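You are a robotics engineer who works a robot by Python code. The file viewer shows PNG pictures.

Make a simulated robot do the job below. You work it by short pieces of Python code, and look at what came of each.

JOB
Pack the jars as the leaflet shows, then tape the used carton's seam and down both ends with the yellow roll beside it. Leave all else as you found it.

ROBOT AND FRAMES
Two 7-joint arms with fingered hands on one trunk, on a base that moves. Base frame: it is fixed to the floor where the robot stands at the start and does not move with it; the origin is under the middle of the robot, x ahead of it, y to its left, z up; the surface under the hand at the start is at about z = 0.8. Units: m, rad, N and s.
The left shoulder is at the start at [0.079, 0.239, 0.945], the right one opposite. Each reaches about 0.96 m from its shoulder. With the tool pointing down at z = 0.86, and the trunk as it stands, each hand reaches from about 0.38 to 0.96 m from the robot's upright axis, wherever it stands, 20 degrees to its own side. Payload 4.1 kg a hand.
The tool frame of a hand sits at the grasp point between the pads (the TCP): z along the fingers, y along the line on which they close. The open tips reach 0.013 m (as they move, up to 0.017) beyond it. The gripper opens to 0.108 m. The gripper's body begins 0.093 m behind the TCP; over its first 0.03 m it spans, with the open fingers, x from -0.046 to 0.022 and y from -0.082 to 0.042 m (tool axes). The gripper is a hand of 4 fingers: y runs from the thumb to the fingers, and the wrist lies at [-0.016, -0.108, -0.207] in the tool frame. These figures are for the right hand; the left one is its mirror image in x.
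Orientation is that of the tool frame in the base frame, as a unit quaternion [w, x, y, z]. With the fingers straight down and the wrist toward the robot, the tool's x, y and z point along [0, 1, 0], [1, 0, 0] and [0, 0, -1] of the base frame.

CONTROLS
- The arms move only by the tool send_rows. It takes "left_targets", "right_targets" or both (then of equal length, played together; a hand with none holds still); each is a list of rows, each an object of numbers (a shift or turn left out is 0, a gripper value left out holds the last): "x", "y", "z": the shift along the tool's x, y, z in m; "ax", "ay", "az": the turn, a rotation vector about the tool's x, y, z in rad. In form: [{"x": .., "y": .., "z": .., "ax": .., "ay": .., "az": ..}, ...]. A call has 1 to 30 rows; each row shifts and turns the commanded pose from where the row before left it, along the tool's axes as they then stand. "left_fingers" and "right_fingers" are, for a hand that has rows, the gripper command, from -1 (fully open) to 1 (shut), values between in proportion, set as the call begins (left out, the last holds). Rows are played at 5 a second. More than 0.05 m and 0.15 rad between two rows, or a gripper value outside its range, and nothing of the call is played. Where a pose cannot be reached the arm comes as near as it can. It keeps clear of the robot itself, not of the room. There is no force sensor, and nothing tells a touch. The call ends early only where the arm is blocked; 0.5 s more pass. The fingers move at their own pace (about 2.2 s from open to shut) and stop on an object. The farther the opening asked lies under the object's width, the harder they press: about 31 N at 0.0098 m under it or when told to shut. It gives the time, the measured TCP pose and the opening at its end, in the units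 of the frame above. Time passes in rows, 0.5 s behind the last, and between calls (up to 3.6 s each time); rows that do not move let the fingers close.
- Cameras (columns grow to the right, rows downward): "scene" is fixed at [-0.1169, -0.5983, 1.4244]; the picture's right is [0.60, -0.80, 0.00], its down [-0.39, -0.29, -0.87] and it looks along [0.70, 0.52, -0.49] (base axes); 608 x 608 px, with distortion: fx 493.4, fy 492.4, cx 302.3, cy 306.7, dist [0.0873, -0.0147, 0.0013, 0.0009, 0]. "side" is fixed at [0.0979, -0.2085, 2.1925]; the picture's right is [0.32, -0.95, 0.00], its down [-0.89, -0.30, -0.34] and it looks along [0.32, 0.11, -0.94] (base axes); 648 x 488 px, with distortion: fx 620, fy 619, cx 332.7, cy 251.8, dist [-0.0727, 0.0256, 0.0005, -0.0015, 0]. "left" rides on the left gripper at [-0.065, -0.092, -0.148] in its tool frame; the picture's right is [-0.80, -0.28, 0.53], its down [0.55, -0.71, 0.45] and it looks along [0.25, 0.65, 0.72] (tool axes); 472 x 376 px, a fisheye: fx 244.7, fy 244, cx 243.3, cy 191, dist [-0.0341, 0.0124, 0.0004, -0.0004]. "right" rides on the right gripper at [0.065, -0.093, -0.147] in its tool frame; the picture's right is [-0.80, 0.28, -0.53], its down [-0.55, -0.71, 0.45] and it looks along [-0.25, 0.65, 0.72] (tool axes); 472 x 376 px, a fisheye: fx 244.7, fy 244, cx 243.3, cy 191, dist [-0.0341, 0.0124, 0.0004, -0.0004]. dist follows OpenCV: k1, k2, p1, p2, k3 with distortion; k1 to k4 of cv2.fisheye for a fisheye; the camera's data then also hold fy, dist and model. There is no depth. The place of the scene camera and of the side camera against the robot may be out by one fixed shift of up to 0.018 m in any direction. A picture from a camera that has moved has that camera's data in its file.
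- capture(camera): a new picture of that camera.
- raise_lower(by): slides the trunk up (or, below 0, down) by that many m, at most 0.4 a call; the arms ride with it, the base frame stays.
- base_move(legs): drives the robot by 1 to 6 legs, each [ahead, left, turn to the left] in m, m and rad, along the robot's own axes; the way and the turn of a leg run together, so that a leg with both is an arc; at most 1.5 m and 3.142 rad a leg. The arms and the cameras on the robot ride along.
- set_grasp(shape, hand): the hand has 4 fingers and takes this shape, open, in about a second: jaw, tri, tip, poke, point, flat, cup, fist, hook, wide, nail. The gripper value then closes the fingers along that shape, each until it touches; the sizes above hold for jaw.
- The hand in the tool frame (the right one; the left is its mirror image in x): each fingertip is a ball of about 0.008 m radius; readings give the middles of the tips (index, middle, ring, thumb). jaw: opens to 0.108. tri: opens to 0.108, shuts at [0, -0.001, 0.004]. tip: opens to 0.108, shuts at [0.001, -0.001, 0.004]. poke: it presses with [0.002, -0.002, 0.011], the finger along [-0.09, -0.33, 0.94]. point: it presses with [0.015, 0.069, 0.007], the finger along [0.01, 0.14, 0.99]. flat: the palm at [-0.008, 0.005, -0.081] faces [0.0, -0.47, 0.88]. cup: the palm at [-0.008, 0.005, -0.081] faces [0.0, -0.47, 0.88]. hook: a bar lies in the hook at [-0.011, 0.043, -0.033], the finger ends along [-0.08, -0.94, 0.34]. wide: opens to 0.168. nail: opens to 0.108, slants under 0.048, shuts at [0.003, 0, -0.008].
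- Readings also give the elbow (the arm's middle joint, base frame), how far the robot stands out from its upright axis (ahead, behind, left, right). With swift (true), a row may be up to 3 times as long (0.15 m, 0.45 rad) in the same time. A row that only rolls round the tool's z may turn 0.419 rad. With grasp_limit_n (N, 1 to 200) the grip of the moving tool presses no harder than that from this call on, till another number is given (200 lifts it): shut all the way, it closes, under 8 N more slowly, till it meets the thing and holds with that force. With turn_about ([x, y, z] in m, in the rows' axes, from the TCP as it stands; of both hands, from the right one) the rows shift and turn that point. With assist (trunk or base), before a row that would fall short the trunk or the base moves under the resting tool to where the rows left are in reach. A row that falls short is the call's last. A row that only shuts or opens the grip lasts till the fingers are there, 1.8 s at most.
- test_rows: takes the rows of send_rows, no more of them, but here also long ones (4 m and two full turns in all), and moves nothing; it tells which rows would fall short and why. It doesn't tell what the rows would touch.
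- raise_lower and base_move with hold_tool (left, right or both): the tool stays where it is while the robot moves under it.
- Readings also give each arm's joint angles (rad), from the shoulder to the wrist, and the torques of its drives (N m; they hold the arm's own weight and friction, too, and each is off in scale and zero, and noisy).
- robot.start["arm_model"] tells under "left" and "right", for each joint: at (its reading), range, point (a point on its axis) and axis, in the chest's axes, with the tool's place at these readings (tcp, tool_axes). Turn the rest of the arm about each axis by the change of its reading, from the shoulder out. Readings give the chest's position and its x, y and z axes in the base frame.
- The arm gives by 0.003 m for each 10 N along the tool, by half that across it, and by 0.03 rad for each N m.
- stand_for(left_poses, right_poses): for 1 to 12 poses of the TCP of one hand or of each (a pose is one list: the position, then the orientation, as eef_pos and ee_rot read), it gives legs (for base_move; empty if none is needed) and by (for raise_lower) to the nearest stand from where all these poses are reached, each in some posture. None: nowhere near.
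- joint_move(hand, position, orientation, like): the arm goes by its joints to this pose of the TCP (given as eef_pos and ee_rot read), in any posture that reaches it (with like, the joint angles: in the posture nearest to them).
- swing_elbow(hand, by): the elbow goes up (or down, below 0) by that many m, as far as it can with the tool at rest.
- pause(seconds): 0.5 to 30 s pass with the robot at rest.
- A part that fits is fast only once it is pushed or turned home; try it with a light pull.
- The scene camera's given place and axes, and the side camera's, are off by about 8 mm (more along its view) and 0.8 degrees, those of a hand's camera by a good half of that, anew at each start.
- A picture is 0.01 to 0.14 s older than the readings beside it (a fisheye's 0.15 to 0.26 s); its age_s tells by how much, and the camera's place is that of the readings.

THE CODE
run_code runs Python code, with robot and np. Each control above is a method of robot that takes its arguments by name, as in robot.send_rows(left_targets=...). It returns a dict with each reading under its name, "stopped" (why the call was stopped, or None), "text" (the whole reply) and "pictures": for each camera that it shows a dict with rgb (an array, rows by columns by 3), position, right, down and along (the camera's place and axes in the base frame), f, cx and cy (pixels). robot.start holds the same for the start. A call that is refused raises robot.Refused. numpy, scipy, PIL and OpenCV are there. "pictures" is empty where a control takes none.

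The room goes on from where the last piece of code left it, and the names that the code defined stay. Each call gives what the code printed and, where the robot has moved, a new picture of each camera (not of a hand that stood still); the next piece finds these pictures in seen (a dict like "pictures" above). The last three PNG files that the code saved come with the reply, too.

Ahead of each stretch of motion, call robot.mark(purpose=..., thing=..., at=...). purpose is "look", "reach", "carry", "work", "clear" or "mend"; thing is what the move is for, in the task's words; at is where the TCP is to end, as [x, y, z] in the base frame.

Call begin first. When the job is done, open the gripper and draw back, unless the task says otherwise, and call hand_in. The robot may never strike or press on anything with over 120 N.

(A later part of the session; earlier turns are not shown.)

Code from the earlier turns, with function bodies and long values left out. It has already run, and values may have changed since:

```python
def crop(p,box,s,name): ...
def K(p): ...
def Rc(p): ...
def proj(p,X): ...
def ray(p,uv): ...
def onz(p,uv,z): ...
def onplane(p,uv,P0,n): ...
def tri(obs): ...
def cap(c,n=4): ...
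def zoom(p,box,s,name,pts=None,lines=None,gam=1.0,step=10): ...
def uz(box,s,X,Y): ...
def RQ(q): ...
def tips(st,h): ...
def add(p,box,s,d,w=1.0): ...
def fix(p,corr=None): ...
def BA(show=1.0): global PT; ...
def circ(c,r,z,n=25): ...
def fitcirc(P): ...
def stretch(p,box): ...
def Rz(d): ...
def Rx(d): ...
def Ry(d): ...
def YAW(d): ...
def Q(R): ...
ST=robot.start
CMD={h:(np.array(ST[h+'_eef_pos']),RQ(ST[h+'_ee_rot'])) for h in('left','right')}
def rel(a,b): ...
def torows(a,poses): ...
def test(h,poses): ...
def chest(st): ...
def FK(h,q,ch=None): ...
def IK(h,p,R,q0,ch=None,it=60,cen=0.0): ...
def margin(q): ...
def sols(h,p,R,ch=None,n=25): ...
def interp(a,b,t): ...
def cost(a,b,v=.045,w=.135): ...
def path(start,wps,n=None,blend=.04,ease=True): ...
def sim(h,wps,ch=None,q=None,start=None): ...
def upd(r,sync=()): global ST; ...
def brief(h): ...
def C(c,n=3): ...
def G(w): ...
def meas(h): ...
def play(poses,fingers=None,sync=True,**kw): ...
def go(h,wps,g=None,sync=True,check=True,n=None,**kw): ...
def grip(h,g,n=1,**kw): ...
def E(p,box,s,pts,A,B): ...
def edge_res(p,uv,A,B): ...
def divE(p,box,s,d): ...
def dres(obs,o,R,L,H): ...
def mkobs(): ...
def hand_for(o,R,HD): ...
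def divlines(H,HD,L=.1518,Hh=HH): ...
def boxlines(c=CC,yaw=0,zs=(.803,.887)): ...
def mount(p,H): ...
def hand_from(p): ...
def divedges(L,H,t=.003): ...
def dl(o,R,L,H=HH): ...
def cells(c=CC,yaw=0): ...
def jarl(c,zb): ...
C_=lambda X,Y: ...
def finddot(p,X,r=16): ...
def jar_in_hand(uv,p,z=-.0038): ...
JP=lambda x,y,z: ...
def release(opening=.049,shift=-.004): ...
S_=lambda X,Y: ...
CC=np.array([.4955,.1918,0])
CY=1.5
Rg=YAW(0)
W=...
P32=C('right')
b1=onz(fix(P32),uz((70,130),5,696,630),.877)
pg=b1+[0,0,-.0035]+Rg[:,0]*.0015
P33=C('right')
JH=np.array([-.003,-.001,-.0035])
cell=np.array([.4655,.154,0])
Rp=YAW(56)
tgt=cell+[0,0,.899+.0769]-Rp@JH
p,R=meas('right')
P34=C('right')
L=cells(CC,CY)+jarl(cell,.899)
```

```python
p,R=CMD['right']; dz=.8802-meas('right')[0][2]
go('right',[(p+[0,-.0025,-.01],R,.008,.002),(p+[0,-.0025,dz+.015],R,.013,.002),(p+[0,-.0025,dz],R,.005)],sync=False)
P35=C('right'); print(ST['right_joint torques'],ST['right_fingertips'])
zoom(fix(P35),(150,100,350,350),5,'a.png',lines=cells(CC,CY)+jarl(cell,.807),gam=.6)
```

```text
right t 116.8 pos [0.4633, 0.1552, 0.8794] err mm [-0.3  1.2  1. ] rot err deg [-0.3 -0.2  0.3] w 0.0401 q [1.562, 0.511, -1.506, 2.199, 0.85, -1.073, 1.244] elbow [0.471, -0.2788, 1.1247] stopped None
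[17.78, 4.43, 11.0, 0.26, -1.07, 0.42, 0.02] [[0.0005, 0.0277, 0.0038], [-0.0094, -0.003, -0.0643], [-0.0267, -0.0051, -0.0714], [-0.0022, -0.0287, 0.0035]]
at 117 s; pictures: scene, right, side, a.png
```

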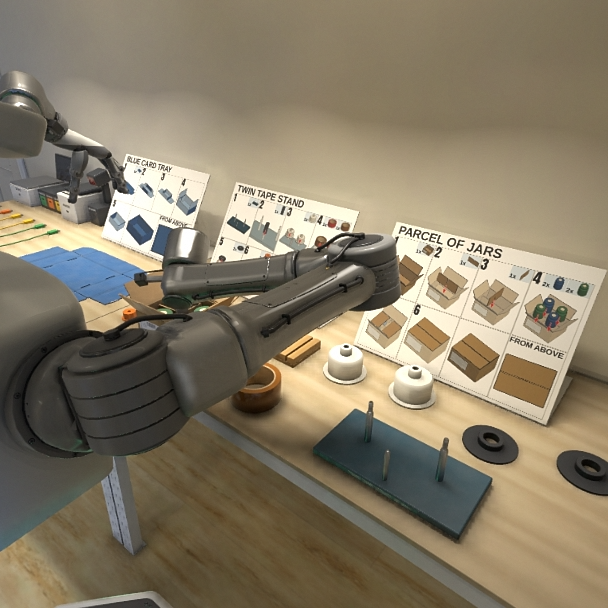

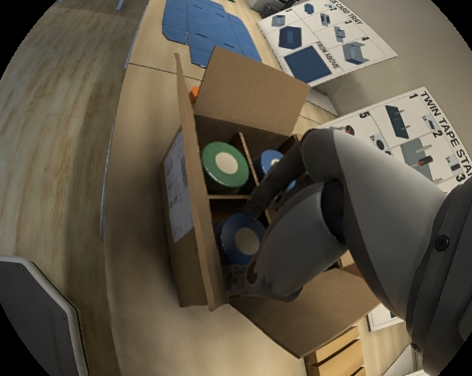

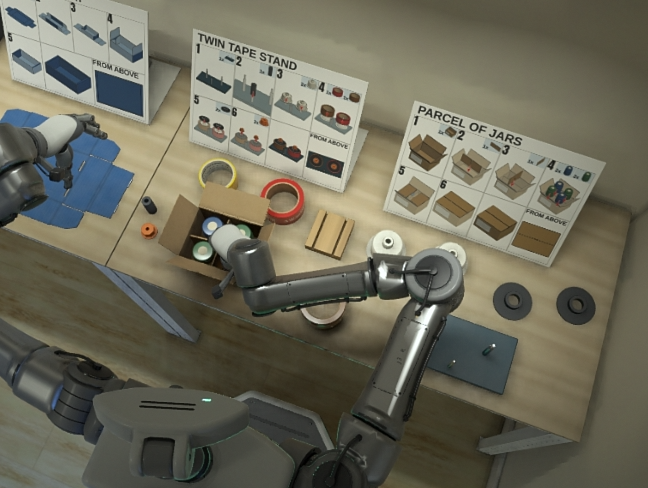

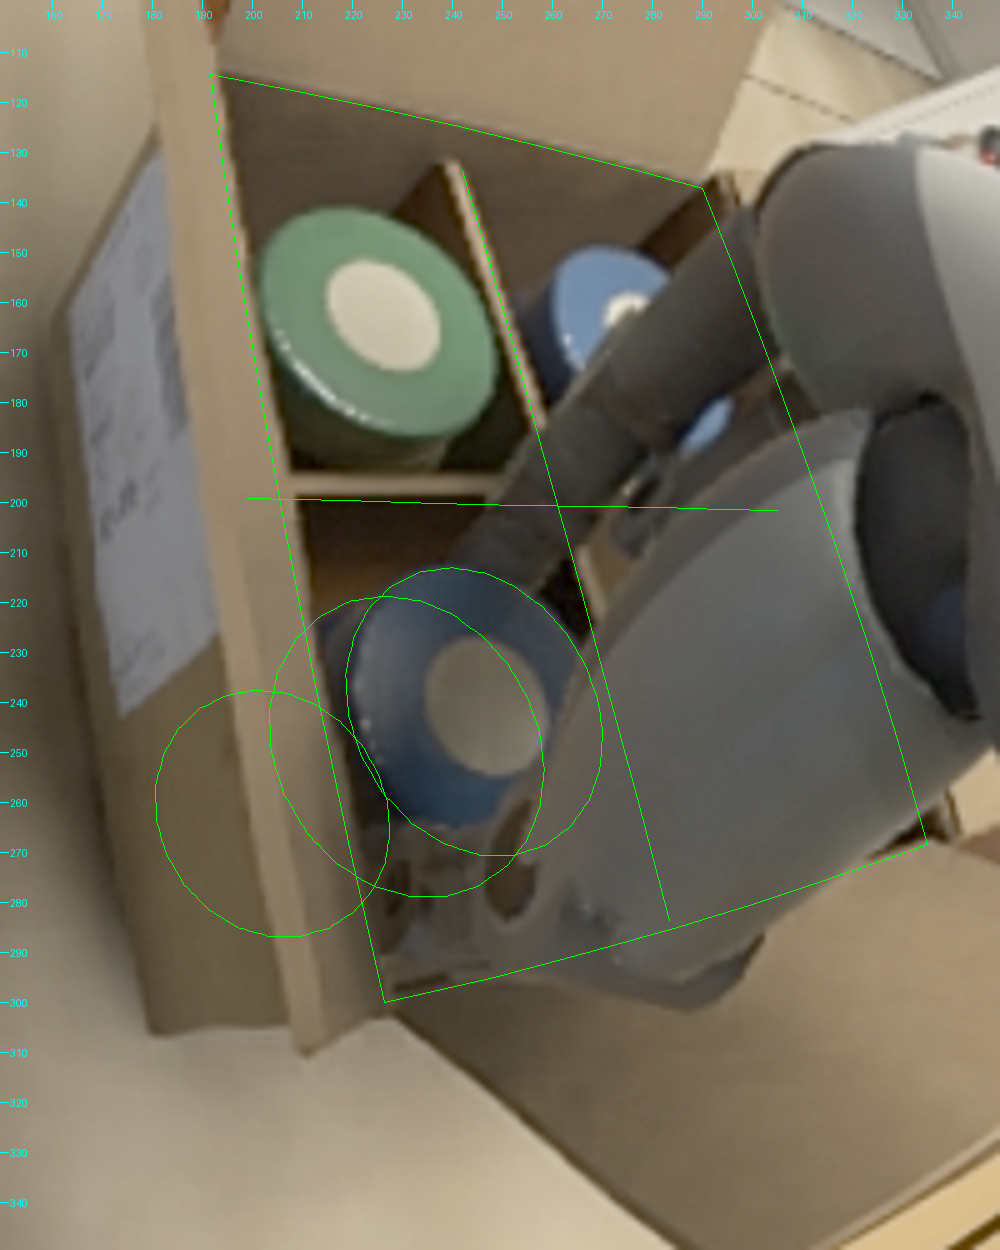

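```python
robot.mark(purpose='clear',thing='blue jar',at=[.463,.155,.99])
release(.048,0)
robot.mark(purpose='reach',thing='right short flap',at=[.485,.02,.905])
p,R=meas('right')
go('right',[(p+[0,0,.025],R,.012,.005),(p+[0,0,.115],R,.04,.035),([.483,.015,.985],YAW(90),.04)])
P36=C('right'); P36s=C('side'); P36l=C('left')
zoom(fix(P36),(60,60,290,300),5,'a.png',lines=cells(CC,CY),gam=.6)
zoom(fix(P36s),(150,170,310,310),7,'b.png',lines=cells(CC,CY),gam=.7)
```

```text
right t 118.2 pos [0.4629, 0.1562, 0.8802] err mm [-0.7  2.2  1.8] rot err deg [-0.3 -0.2  0.3] w 0.0472 q [1.56, 0.51, -1.506, 2.197, 0.85, -1.073, 1.243] elbow [0.4713, -0.2792, 1.1264] stopped None
[[0.0, 0.0305, 0.0038], [-0.0094, -0.003, -0.0643], [-0.0267, -0.0051, -0.0714], [-0.0029, -0.0336, 0.0033]]
right t 120.7 pos [0.4825, 0.0146, 0.9838] err mm [-0.5 -0.4 -1.2] rot err deg [ 0.7 -0.1 -0.2] w 0.0485 q [1.62, 0.97, -1.267, 2.239, 1.768, -0.85, 0.049] elbow [0.4058, -0.4272, 1.2034] stopped None
at 121 s; pictures: scene, right, side, a.png, b.png
```

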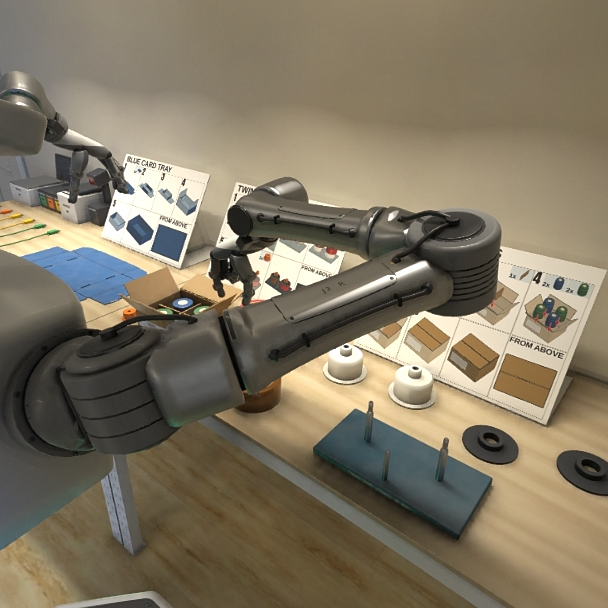

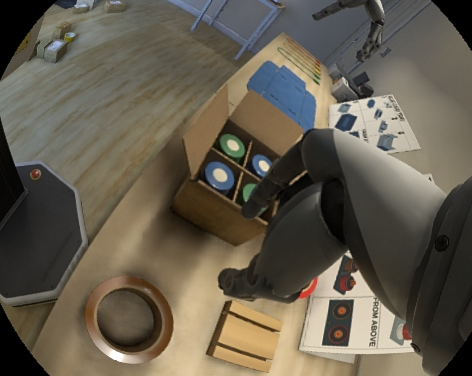

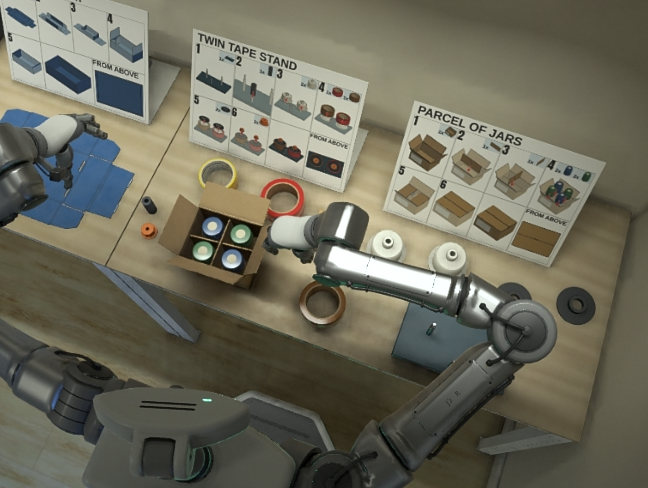

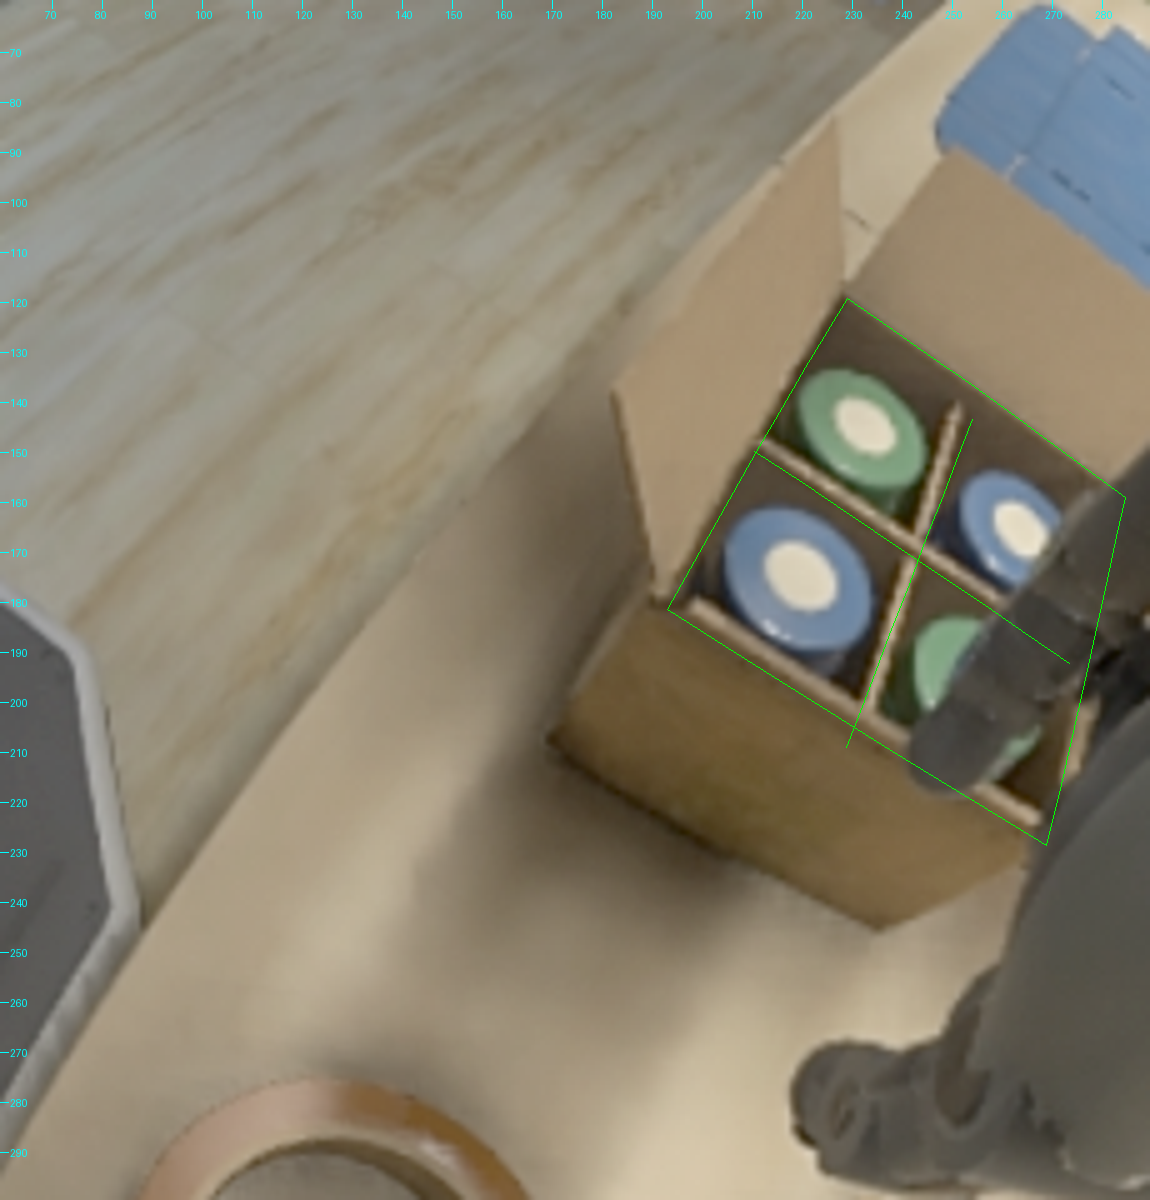

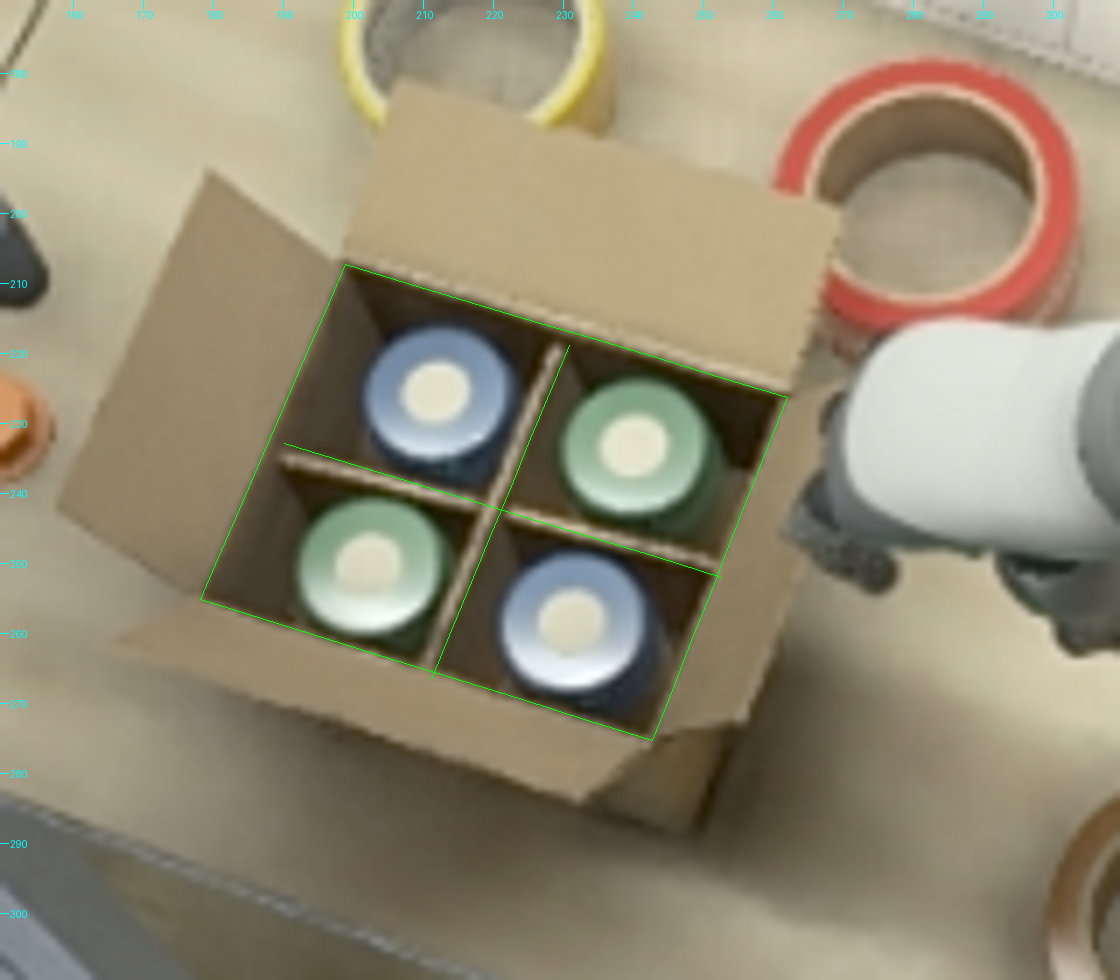

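```python
def WC(u,v,z): return np.array([CC[0],CC[1],z])+Rz(CY)@np.array([u,v,0])
Rf=YAW(90+CY)
robot.mark(purpose='work',thing='right short flap',at=[float(v) for v in WC(-.008,-.033,.900)])
go('right',[(WC(-.008,-.172,.912),Rf,.02,.015),(WC(-.008,-.048,.912),Rf,.014,.008),(WC(-.008,-.034,.9005),Rf,.006)],G(.001))
P37=C('right'); P37l=C('left'); P37s=C('side'); print(ST['right_joint torques'],ST['right_fingertips'])
zoom(fix(P37),(100,60,340,330),4.5,'a.png',lines=cells(CC,CY),gam=.6)
zoom(fix(P37l),(380,100,472,260),7,'b.png',lines=cells(CC,CY),gam=.7)
```

```text
right t 124.3 pos [0.487, 0.1548, 0.9048] err mm [-1.4 -2.8  4.3] rot err deg [-0.6  0.1  0.1] w 0.0 q [1.597, 0.559, -1.396, 2.002, 1.489, -0.803, 0.215] elbow [0.4693, -0.2939, 1.1515] stopped None
[14.21, 1.28, 5.51, -0.22, -0.36, 0.46, 0.0] [[0.0024, 0.0023, 0.0039], [-0.0097, -0.0041, -0.0563], [-0.0275, -0.0068, -0.064], [0.0004, -0.0118, 0.0053]]
at 126 s; pictures: scene, right, side, a.png, b.png
```

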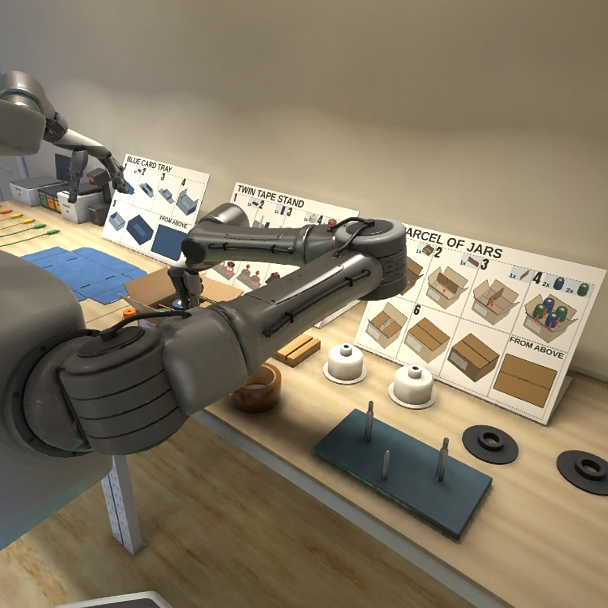

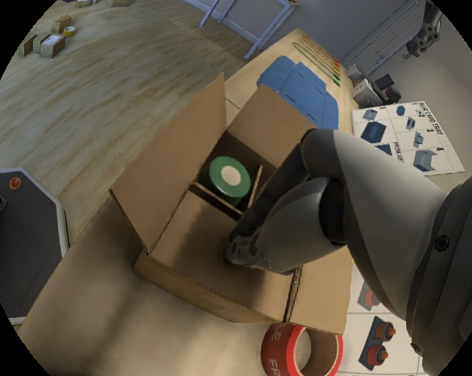

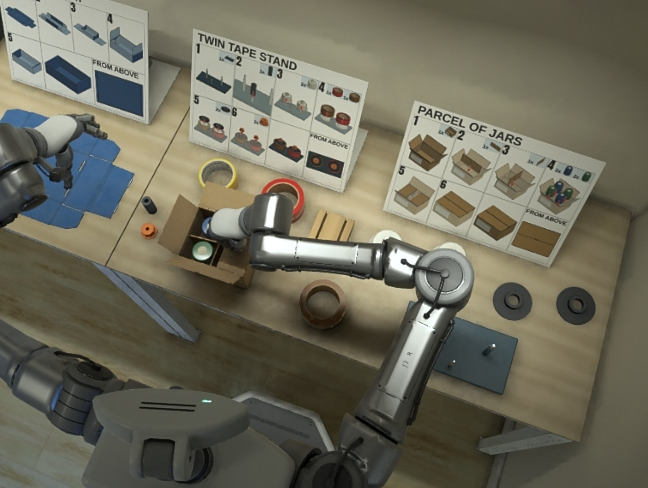

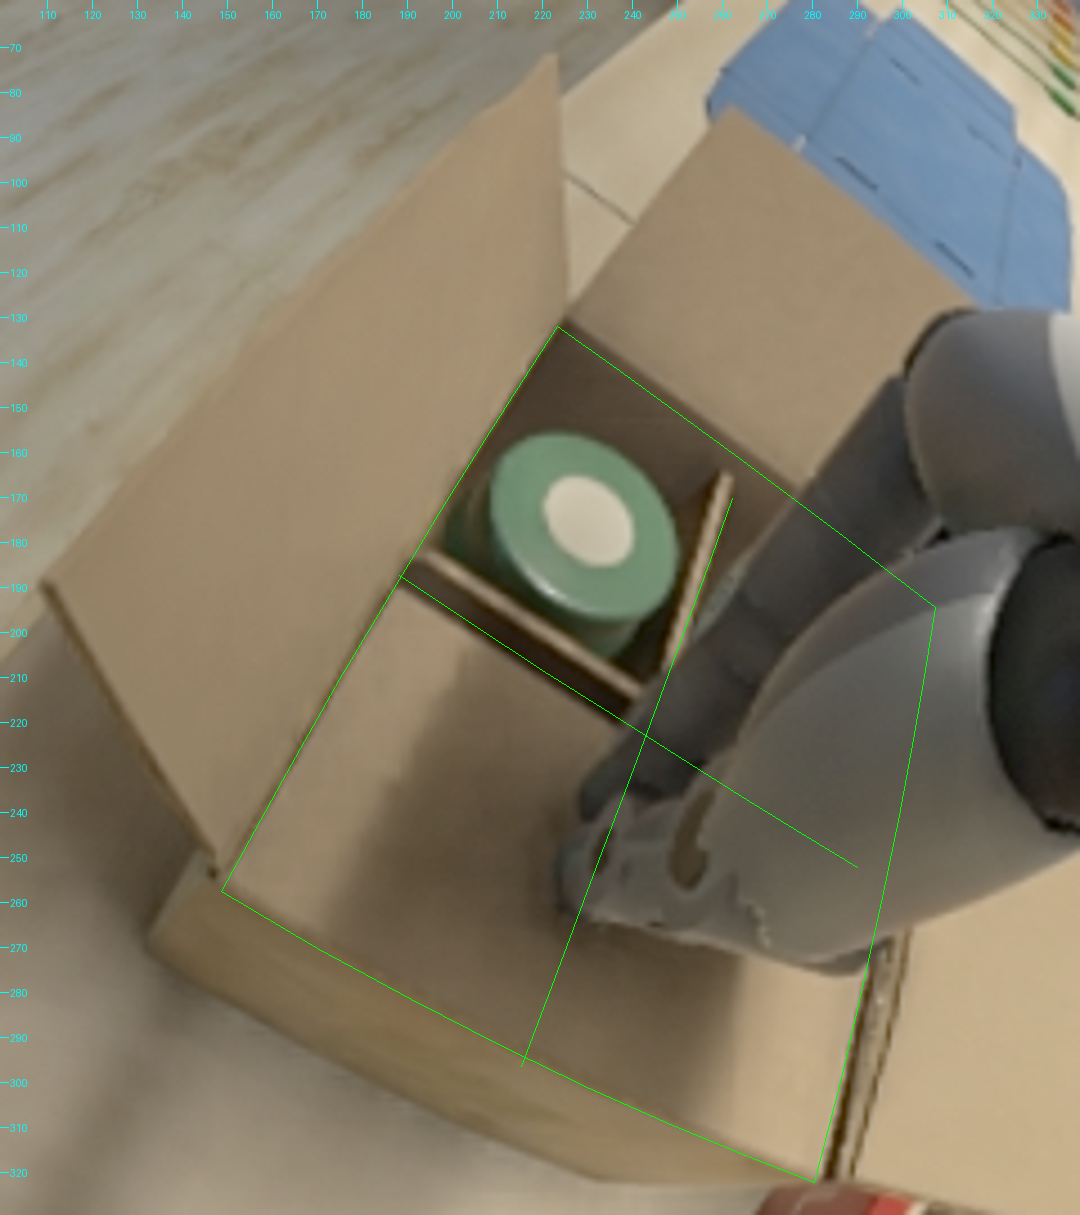

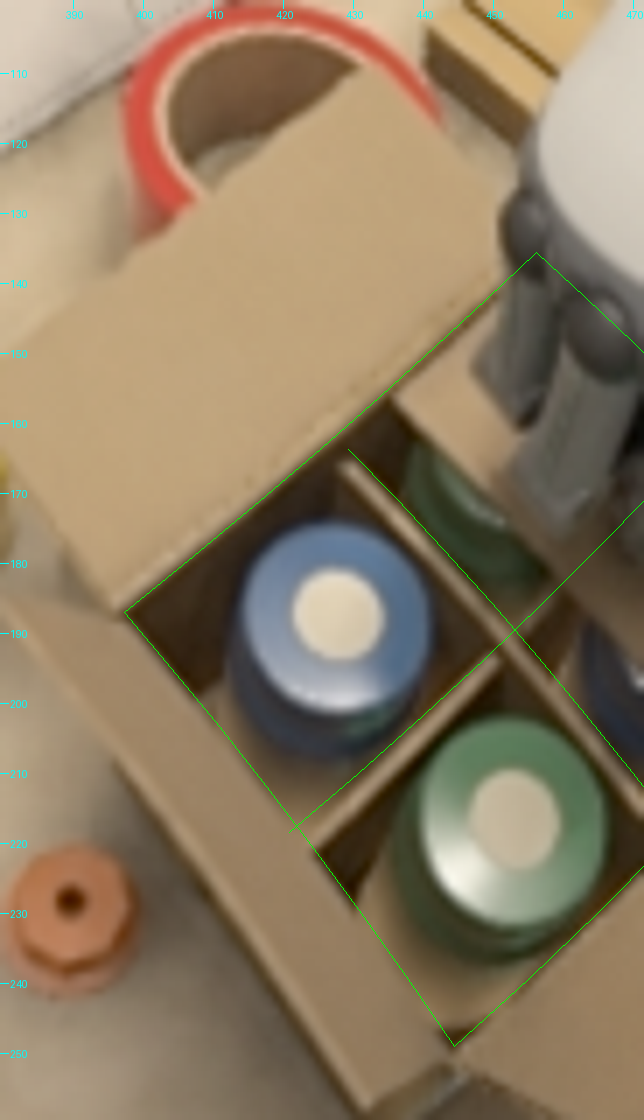

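```python
robot.mark(purpose='reach',thing='left short flap',at=[float(v) for v in WC(-.008,.163,.912)])
go('right',[(WC(-.008,-.02,.98),Rf,.03,.04),(WC(-.008,.165,.98),Rf,.045,.025),(WC(-.008,.163,.914),Rf,.025)],sync=False)
P38=C('right'); P38l=C('left'); P38s=C('side'); P38c=C('scene')
zoom(fix(P38),(60,130,340,376),4.5,'a.png',lines=cells(CC,CY),gam=.6)
zoom(fix(P38s),(150,170,310,310),7,'b.png',lines=cells(CC,CY),gam=.7)
zoom(fix(P38l),(340,100,472,280),6,'c.png',lines=cells(CC,CY),gam=.7)
```

```text
right t 129.0 pos [0.4838, 0.3541, 0.9089] err mm [ 0.6 -0.4 -5.1] rot err deg [-0.3  0.2 -0. ] w 0.0 q [1.749, 0.063, -1.368, 1.438, 1.593, -0.813, 0.15] elbow [0.4481, -0.0967, 1.1516] stopped None
at 132 s; pictures: scene, right, side, a.png, b.png, c.png
```

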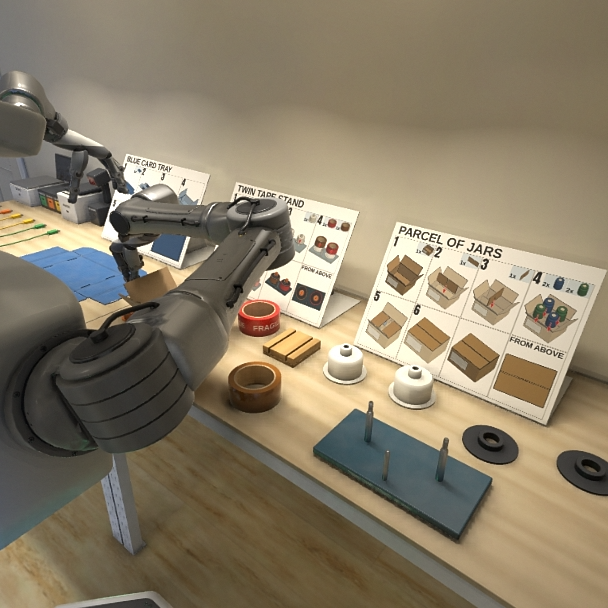

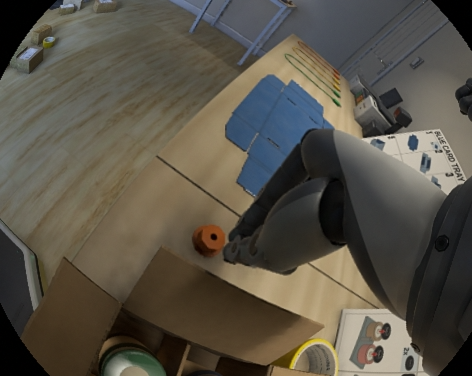

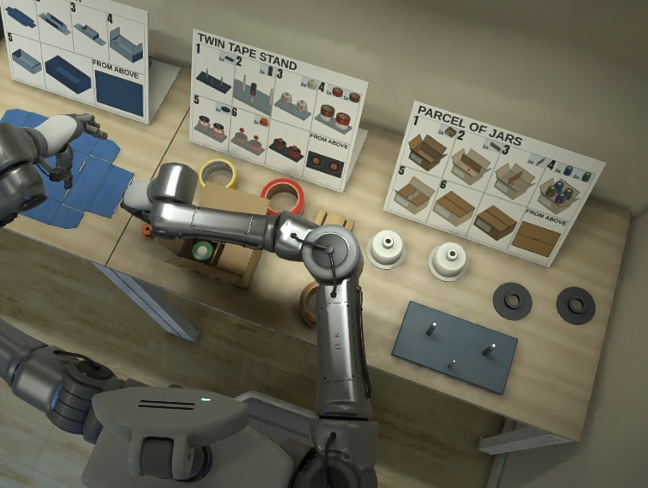

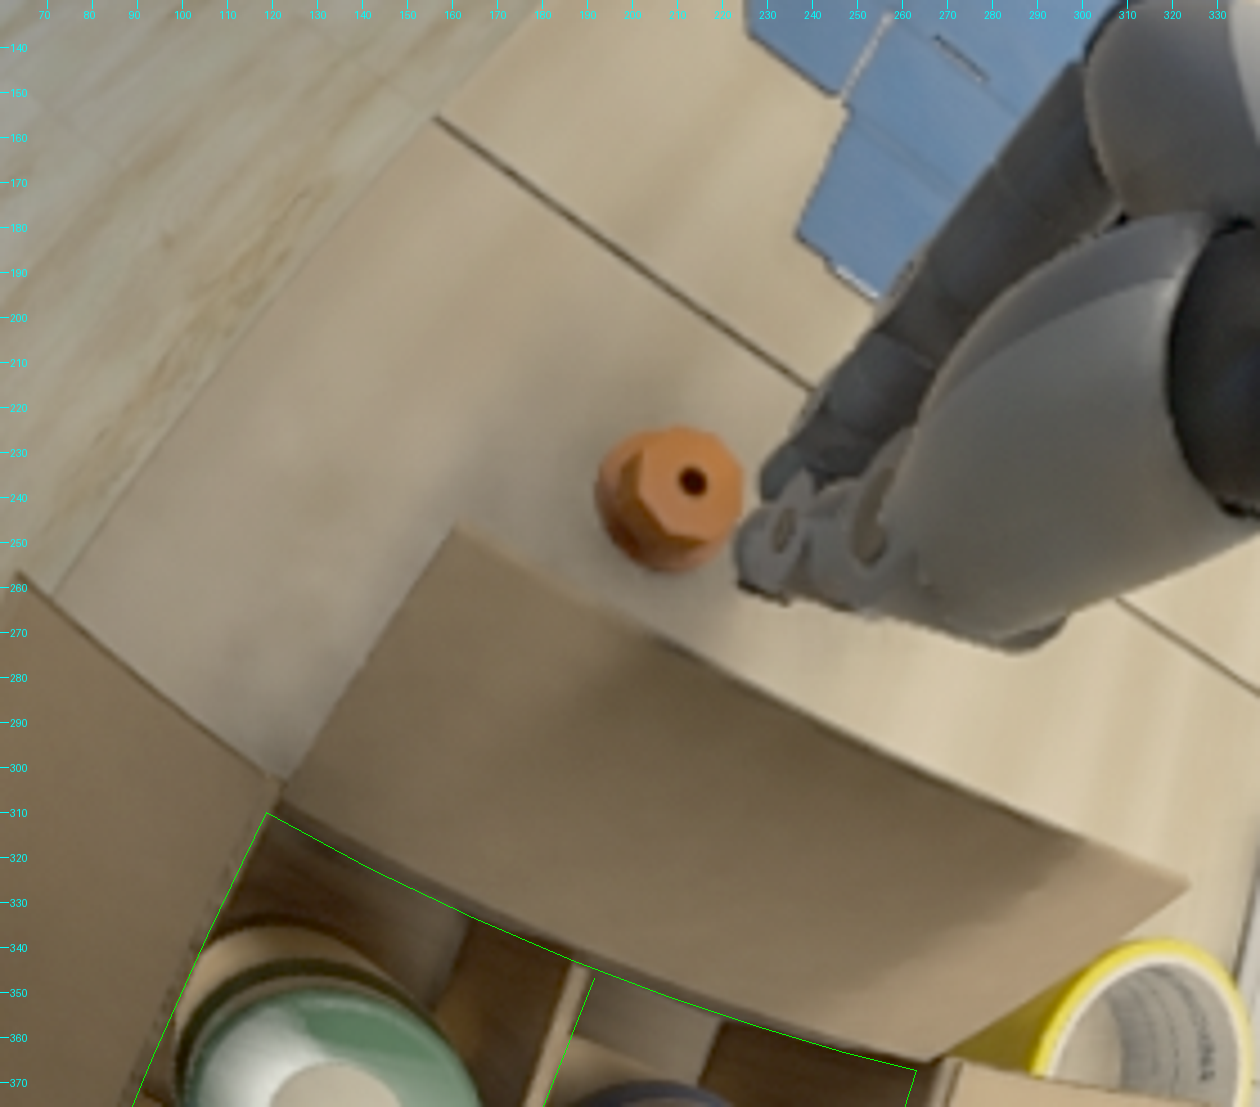

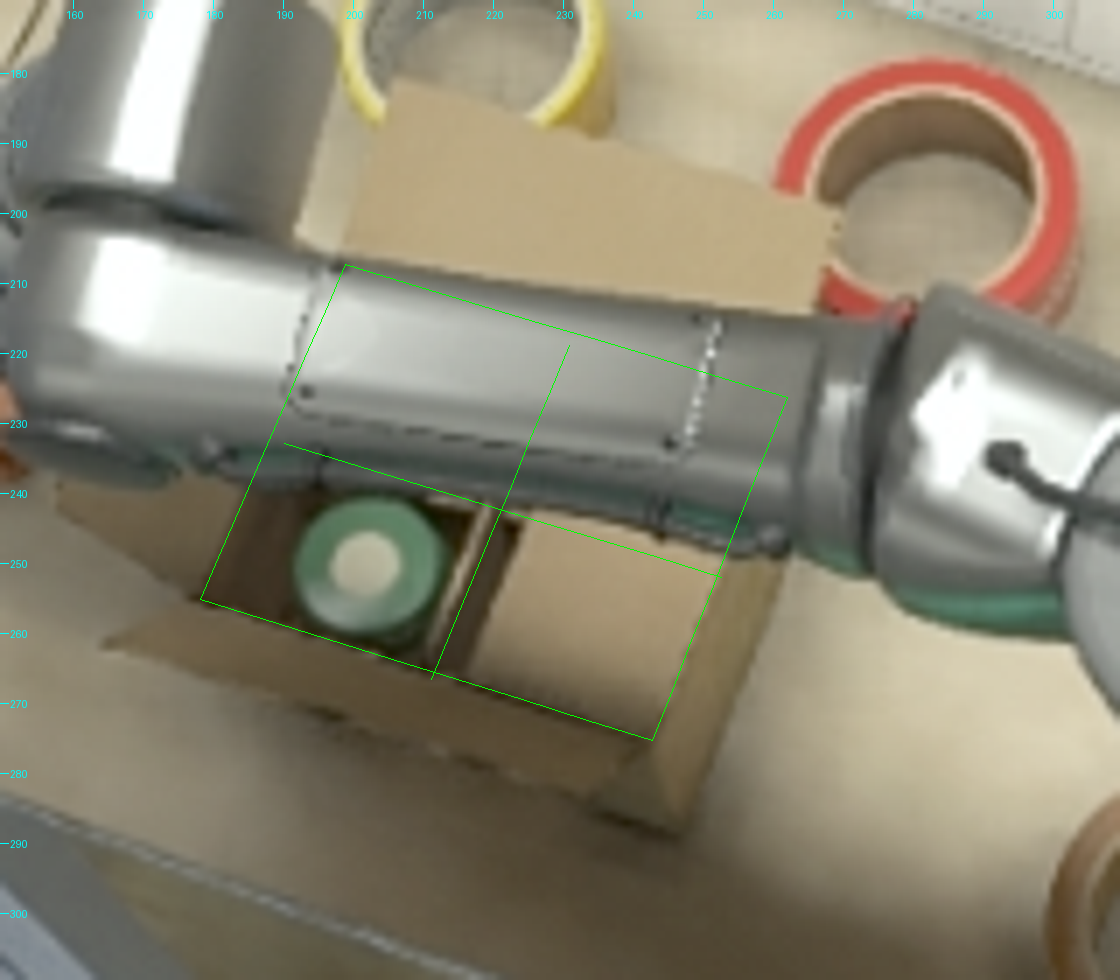

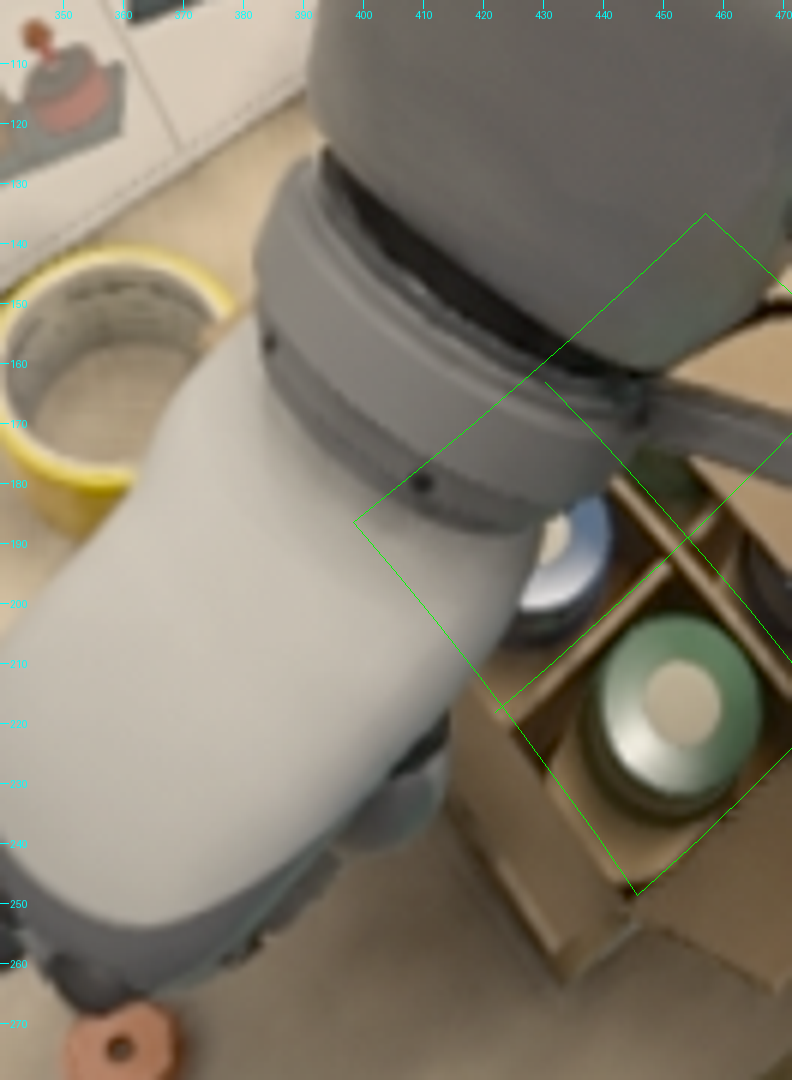

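```python
robot.mark(purpose='work',thing='left short flap',at=[float(v) for v in WC(-.008,.036,.903)])
go('right',[(WC(-.008,.05,.914),Rf,.014,.008),(WC(-.008,.038,.9035),Rf,.006)])
print(ST['right_joint torques'])
robot.mark(purpose='reach',thing='near long flap',at=[float(v) for v in WC(-.157,0,.917)])
go('right',[(WC(-.012,.034,.982),Rf,.03,.035),(WC(-.158,0,.982),Rf,.04,.025),(WC(-.157,0,.917),Rf,.025)])
P39=C('right'); P39l=C('left'); P39s=C('side'); P39c=C('scene')
zoom(fix(P39s),(150,170,310,310),7,'b.png',lines=cells(CC,CY),gam=.7)
zoom(fix(P39l),(340,100,472,280),6,'c.png',lines=cells(CC,CY),gam=.7)
```

```text
right t 134.8 pos [0.4857, 0.2285, 0.9053] err mm [-0.8 -1.1  1.8] rot err deg [-0.1 -0.  -0. ] w 0.0 q [1.67, 0.387, -1.424, 1.845, 1.492, -0.766, 0.257] elbow [0.4736, -0.2217, 1.1617] stopped None
[18.84, 4.43, 11.79, -1.59, -0.83, 0.82, 0.0]
right t 137.4 pos [0.3392, 0.1879, 0.9166] err mm [ 0.6  0.2 -0.4] rot err deg [-0.1 -0.3 -0. ] w 0.0 q [1.676, 0.442, -1.442, 2.311, 1.098, -0.862, 0.815] elbow [0.4713, -0.2407, 1.1634] stopped None
at 140 s; pictures: scene, right, side, b.png, c.png
```

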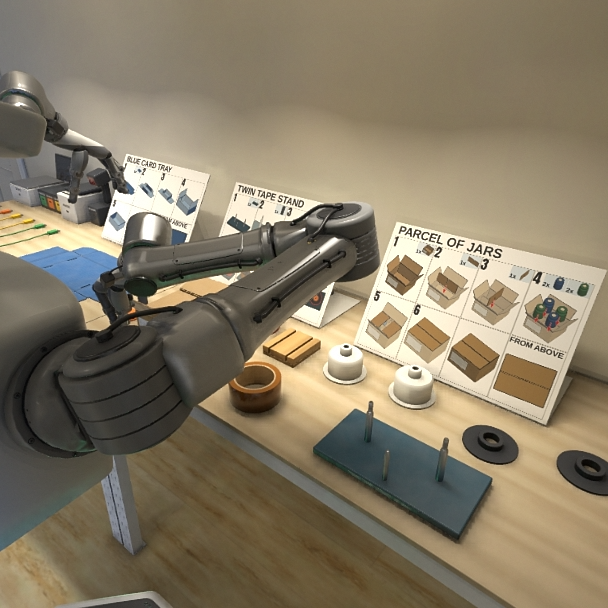

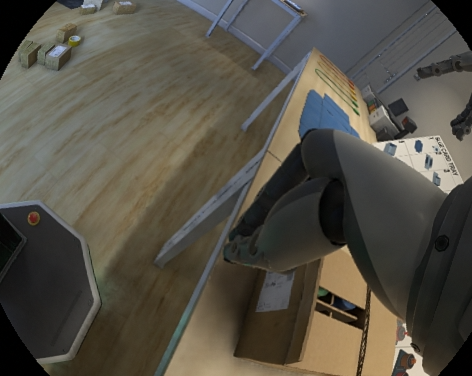

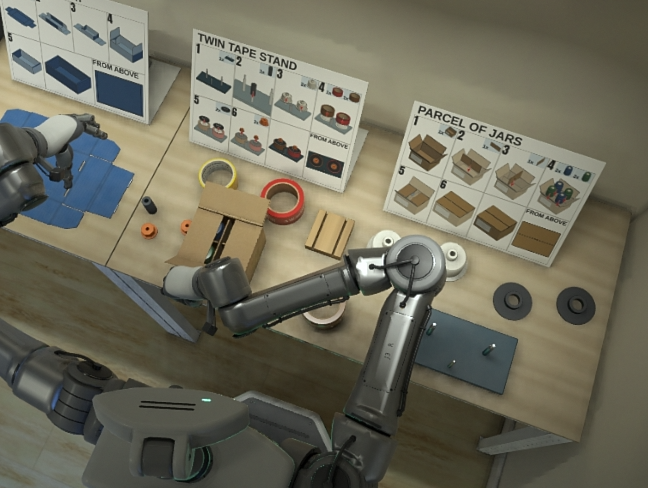

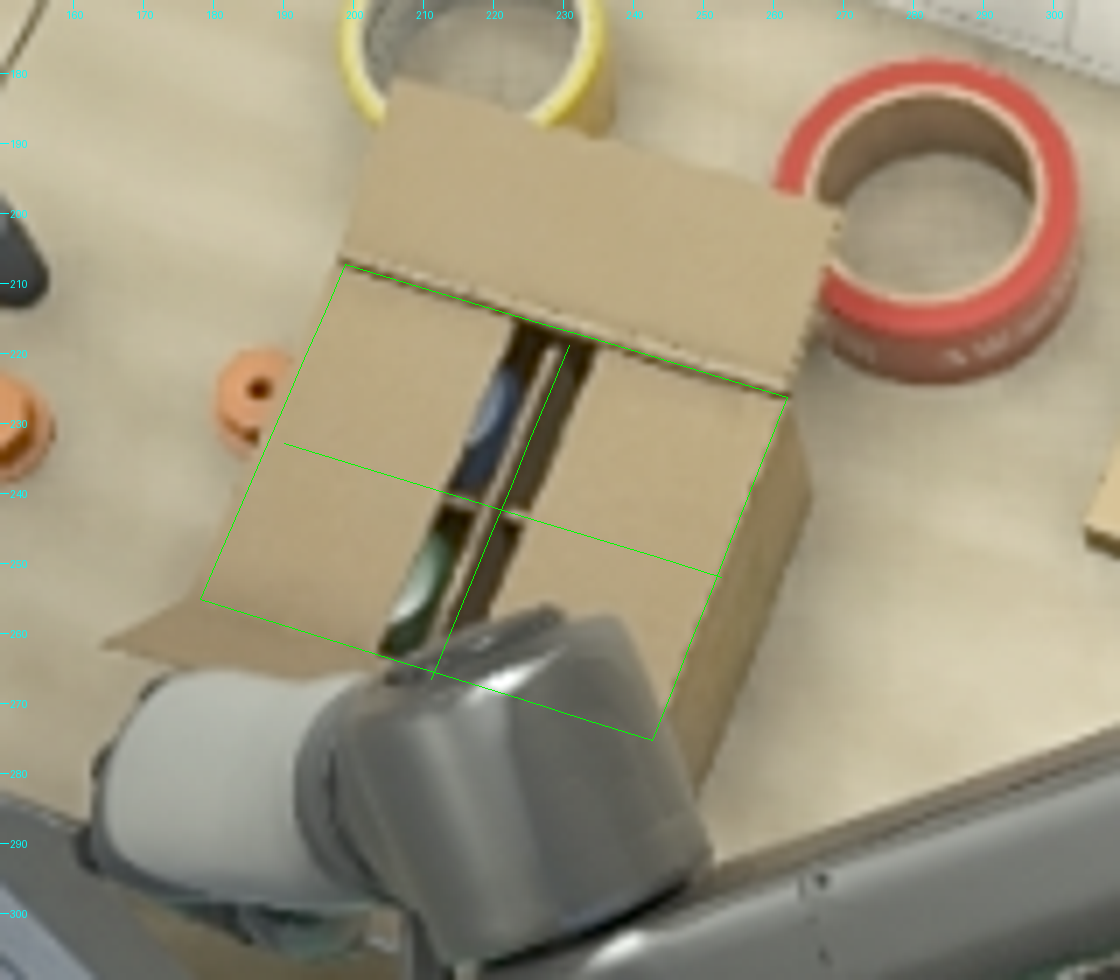

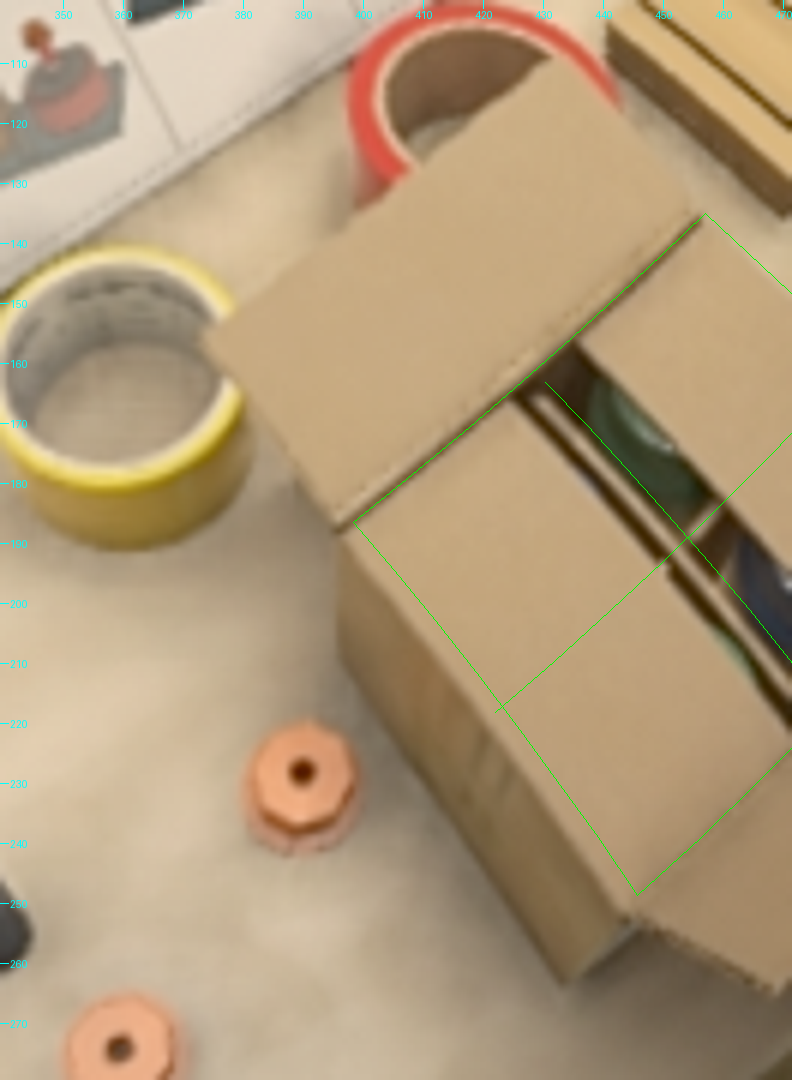

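```python
robot.mark(purpose='work',thing='near long flap',at=[float(v) for v in WC(-.022,0,.907)])
go('right',[(WC(-.036,0,.918),Rf,.014,.008),(WC(-.024,0,.9065),Rf,.006)])
print(ST['right_joint torques'])
def LEAN(a,yaw=90): return Rz(CY)@Ry(a)@YAW(yaw)
Wfar=[(WC(-.01,0,.955),Rf,.03,.03),(WC(.142,0,.955),LEAN(30),.04,.02),(WC(.138,0,.898),LEAN(33),.02)]
Wfold=[(WC(.120,0,.900),LEAN(33),.008,.005),(WC(.105,0,.920),LEAN(30),.01,.01),(WC(.085,0,.935),LEAN(22),.012,.01),(WC(.058,0,.938),LEAN(12),.012,.01),(WC(.034,0,.922),LEAN(5),.01,.008),(WC(.024,0,.9065),LEAN(0),.006)]
print(test('right',[w[:2] for w in Wfar+Wfold])['text'])
sim('right',[w[:2] for w in Wfar+Wfold],q=np.array(ST['right_joint angles']))
P40l=C('left'); zoom(fix(P40l),(340,100,472,280),6,'c.png',lines=cells(CC,CY),gam=.7)
```

```text
right t 143.2 pos [0.4667, 0.1911, 0.9177] err mm [-4.8 -0.1 11.2] rot err deg [ 0.2  0.1 -0. ] w 0.0 q [1.693, 0.49, -1.459, 1.979, 1.477, -0.723, 0.312] elbow [0.47, -0.2561, 1.1815] stopped None
[11.06, 4.81, 0.36, -5.45, -0.96, -2.14, -0.85]
right hand would fall short: row 2, 3 (row 2: the arm is stretched; short by 0.007 m and 0.017 rad; another posture of the arm reaches the last pose; with assist the robot looks for a place from which the rows are in reach)
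right fingertips at the last pose, as now bent (base frame): [[0.516, 0.196, 0.902], [0.529, 0.189, 0.957], [0.546, 0.186, 0.967], [0.518, 0.183, 0.901]]
right [0.486 0.192 0.955] [ 1.71  0.49 -1.37  1.9   1.61 -0.8   0.2 ] margin 0.61 err 0.000 elbow [ 0.47 -0.26  1.19]
right [0.637 0.196 0.955] [ 1.76 -0.14 -0.43  0.09  1.59 -1.67 -0.78] margin 0.06 err 0.014 elbow [ 0.42 -0.04  1.16]
right [0.633 0.195 0.898] [ 1.67 -0.17 -0.46  0.09  1.6  -1.64 -0.8 ] margin 0.06 err 0.019 elbow [ 0.42 -0.04  1.13]
right [0.615 0.195 0.9  ] [ 1.51 -0.1  -0.48  0.47  1.57 -1.66 -0.59] margin 0.30 err 0.006 elbow [ 0.44 -0.08  1.08]
right [0.6   0.195 0.92 ] [ 1.41 -0.03 -0.54  0.8   1.6  -1.65 -0.41] margin 0.36 err 0.000 elbow [ 0.45 -0.11  1.05]
right [0.58  0.194 0.935] [ 1.35  0.1  -0.69  1.17  1.63 -1.53 -0.25] margin 0.42 err 0.000 elbow [ 0.46 -0.16  1.03]
right [0.553 0.193 0.938] [ 1.33  0.22 -0.83  1.48  1.57 -1.38 -0.12] margin 0.56 err 0.000 elbow [ 0.46 -0.2   1.03]
right [0.529 0.193 0.922] [ 1.31  0.28 -0.94  1.68  1.45 -1.28 -0.02] margin 0.68 err 0.000 elbow [ 0.46 -0.23  1.03]
right [0.519 0.192 0.906] [ 1.3   0.31 -1.02  1.78  1.35 -1.21  0.04] margin 0.71 err 0.000 elbow [ 0.46 -0.24  1.03]
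at 145 s; pictures: scene, right, side, c.png
```

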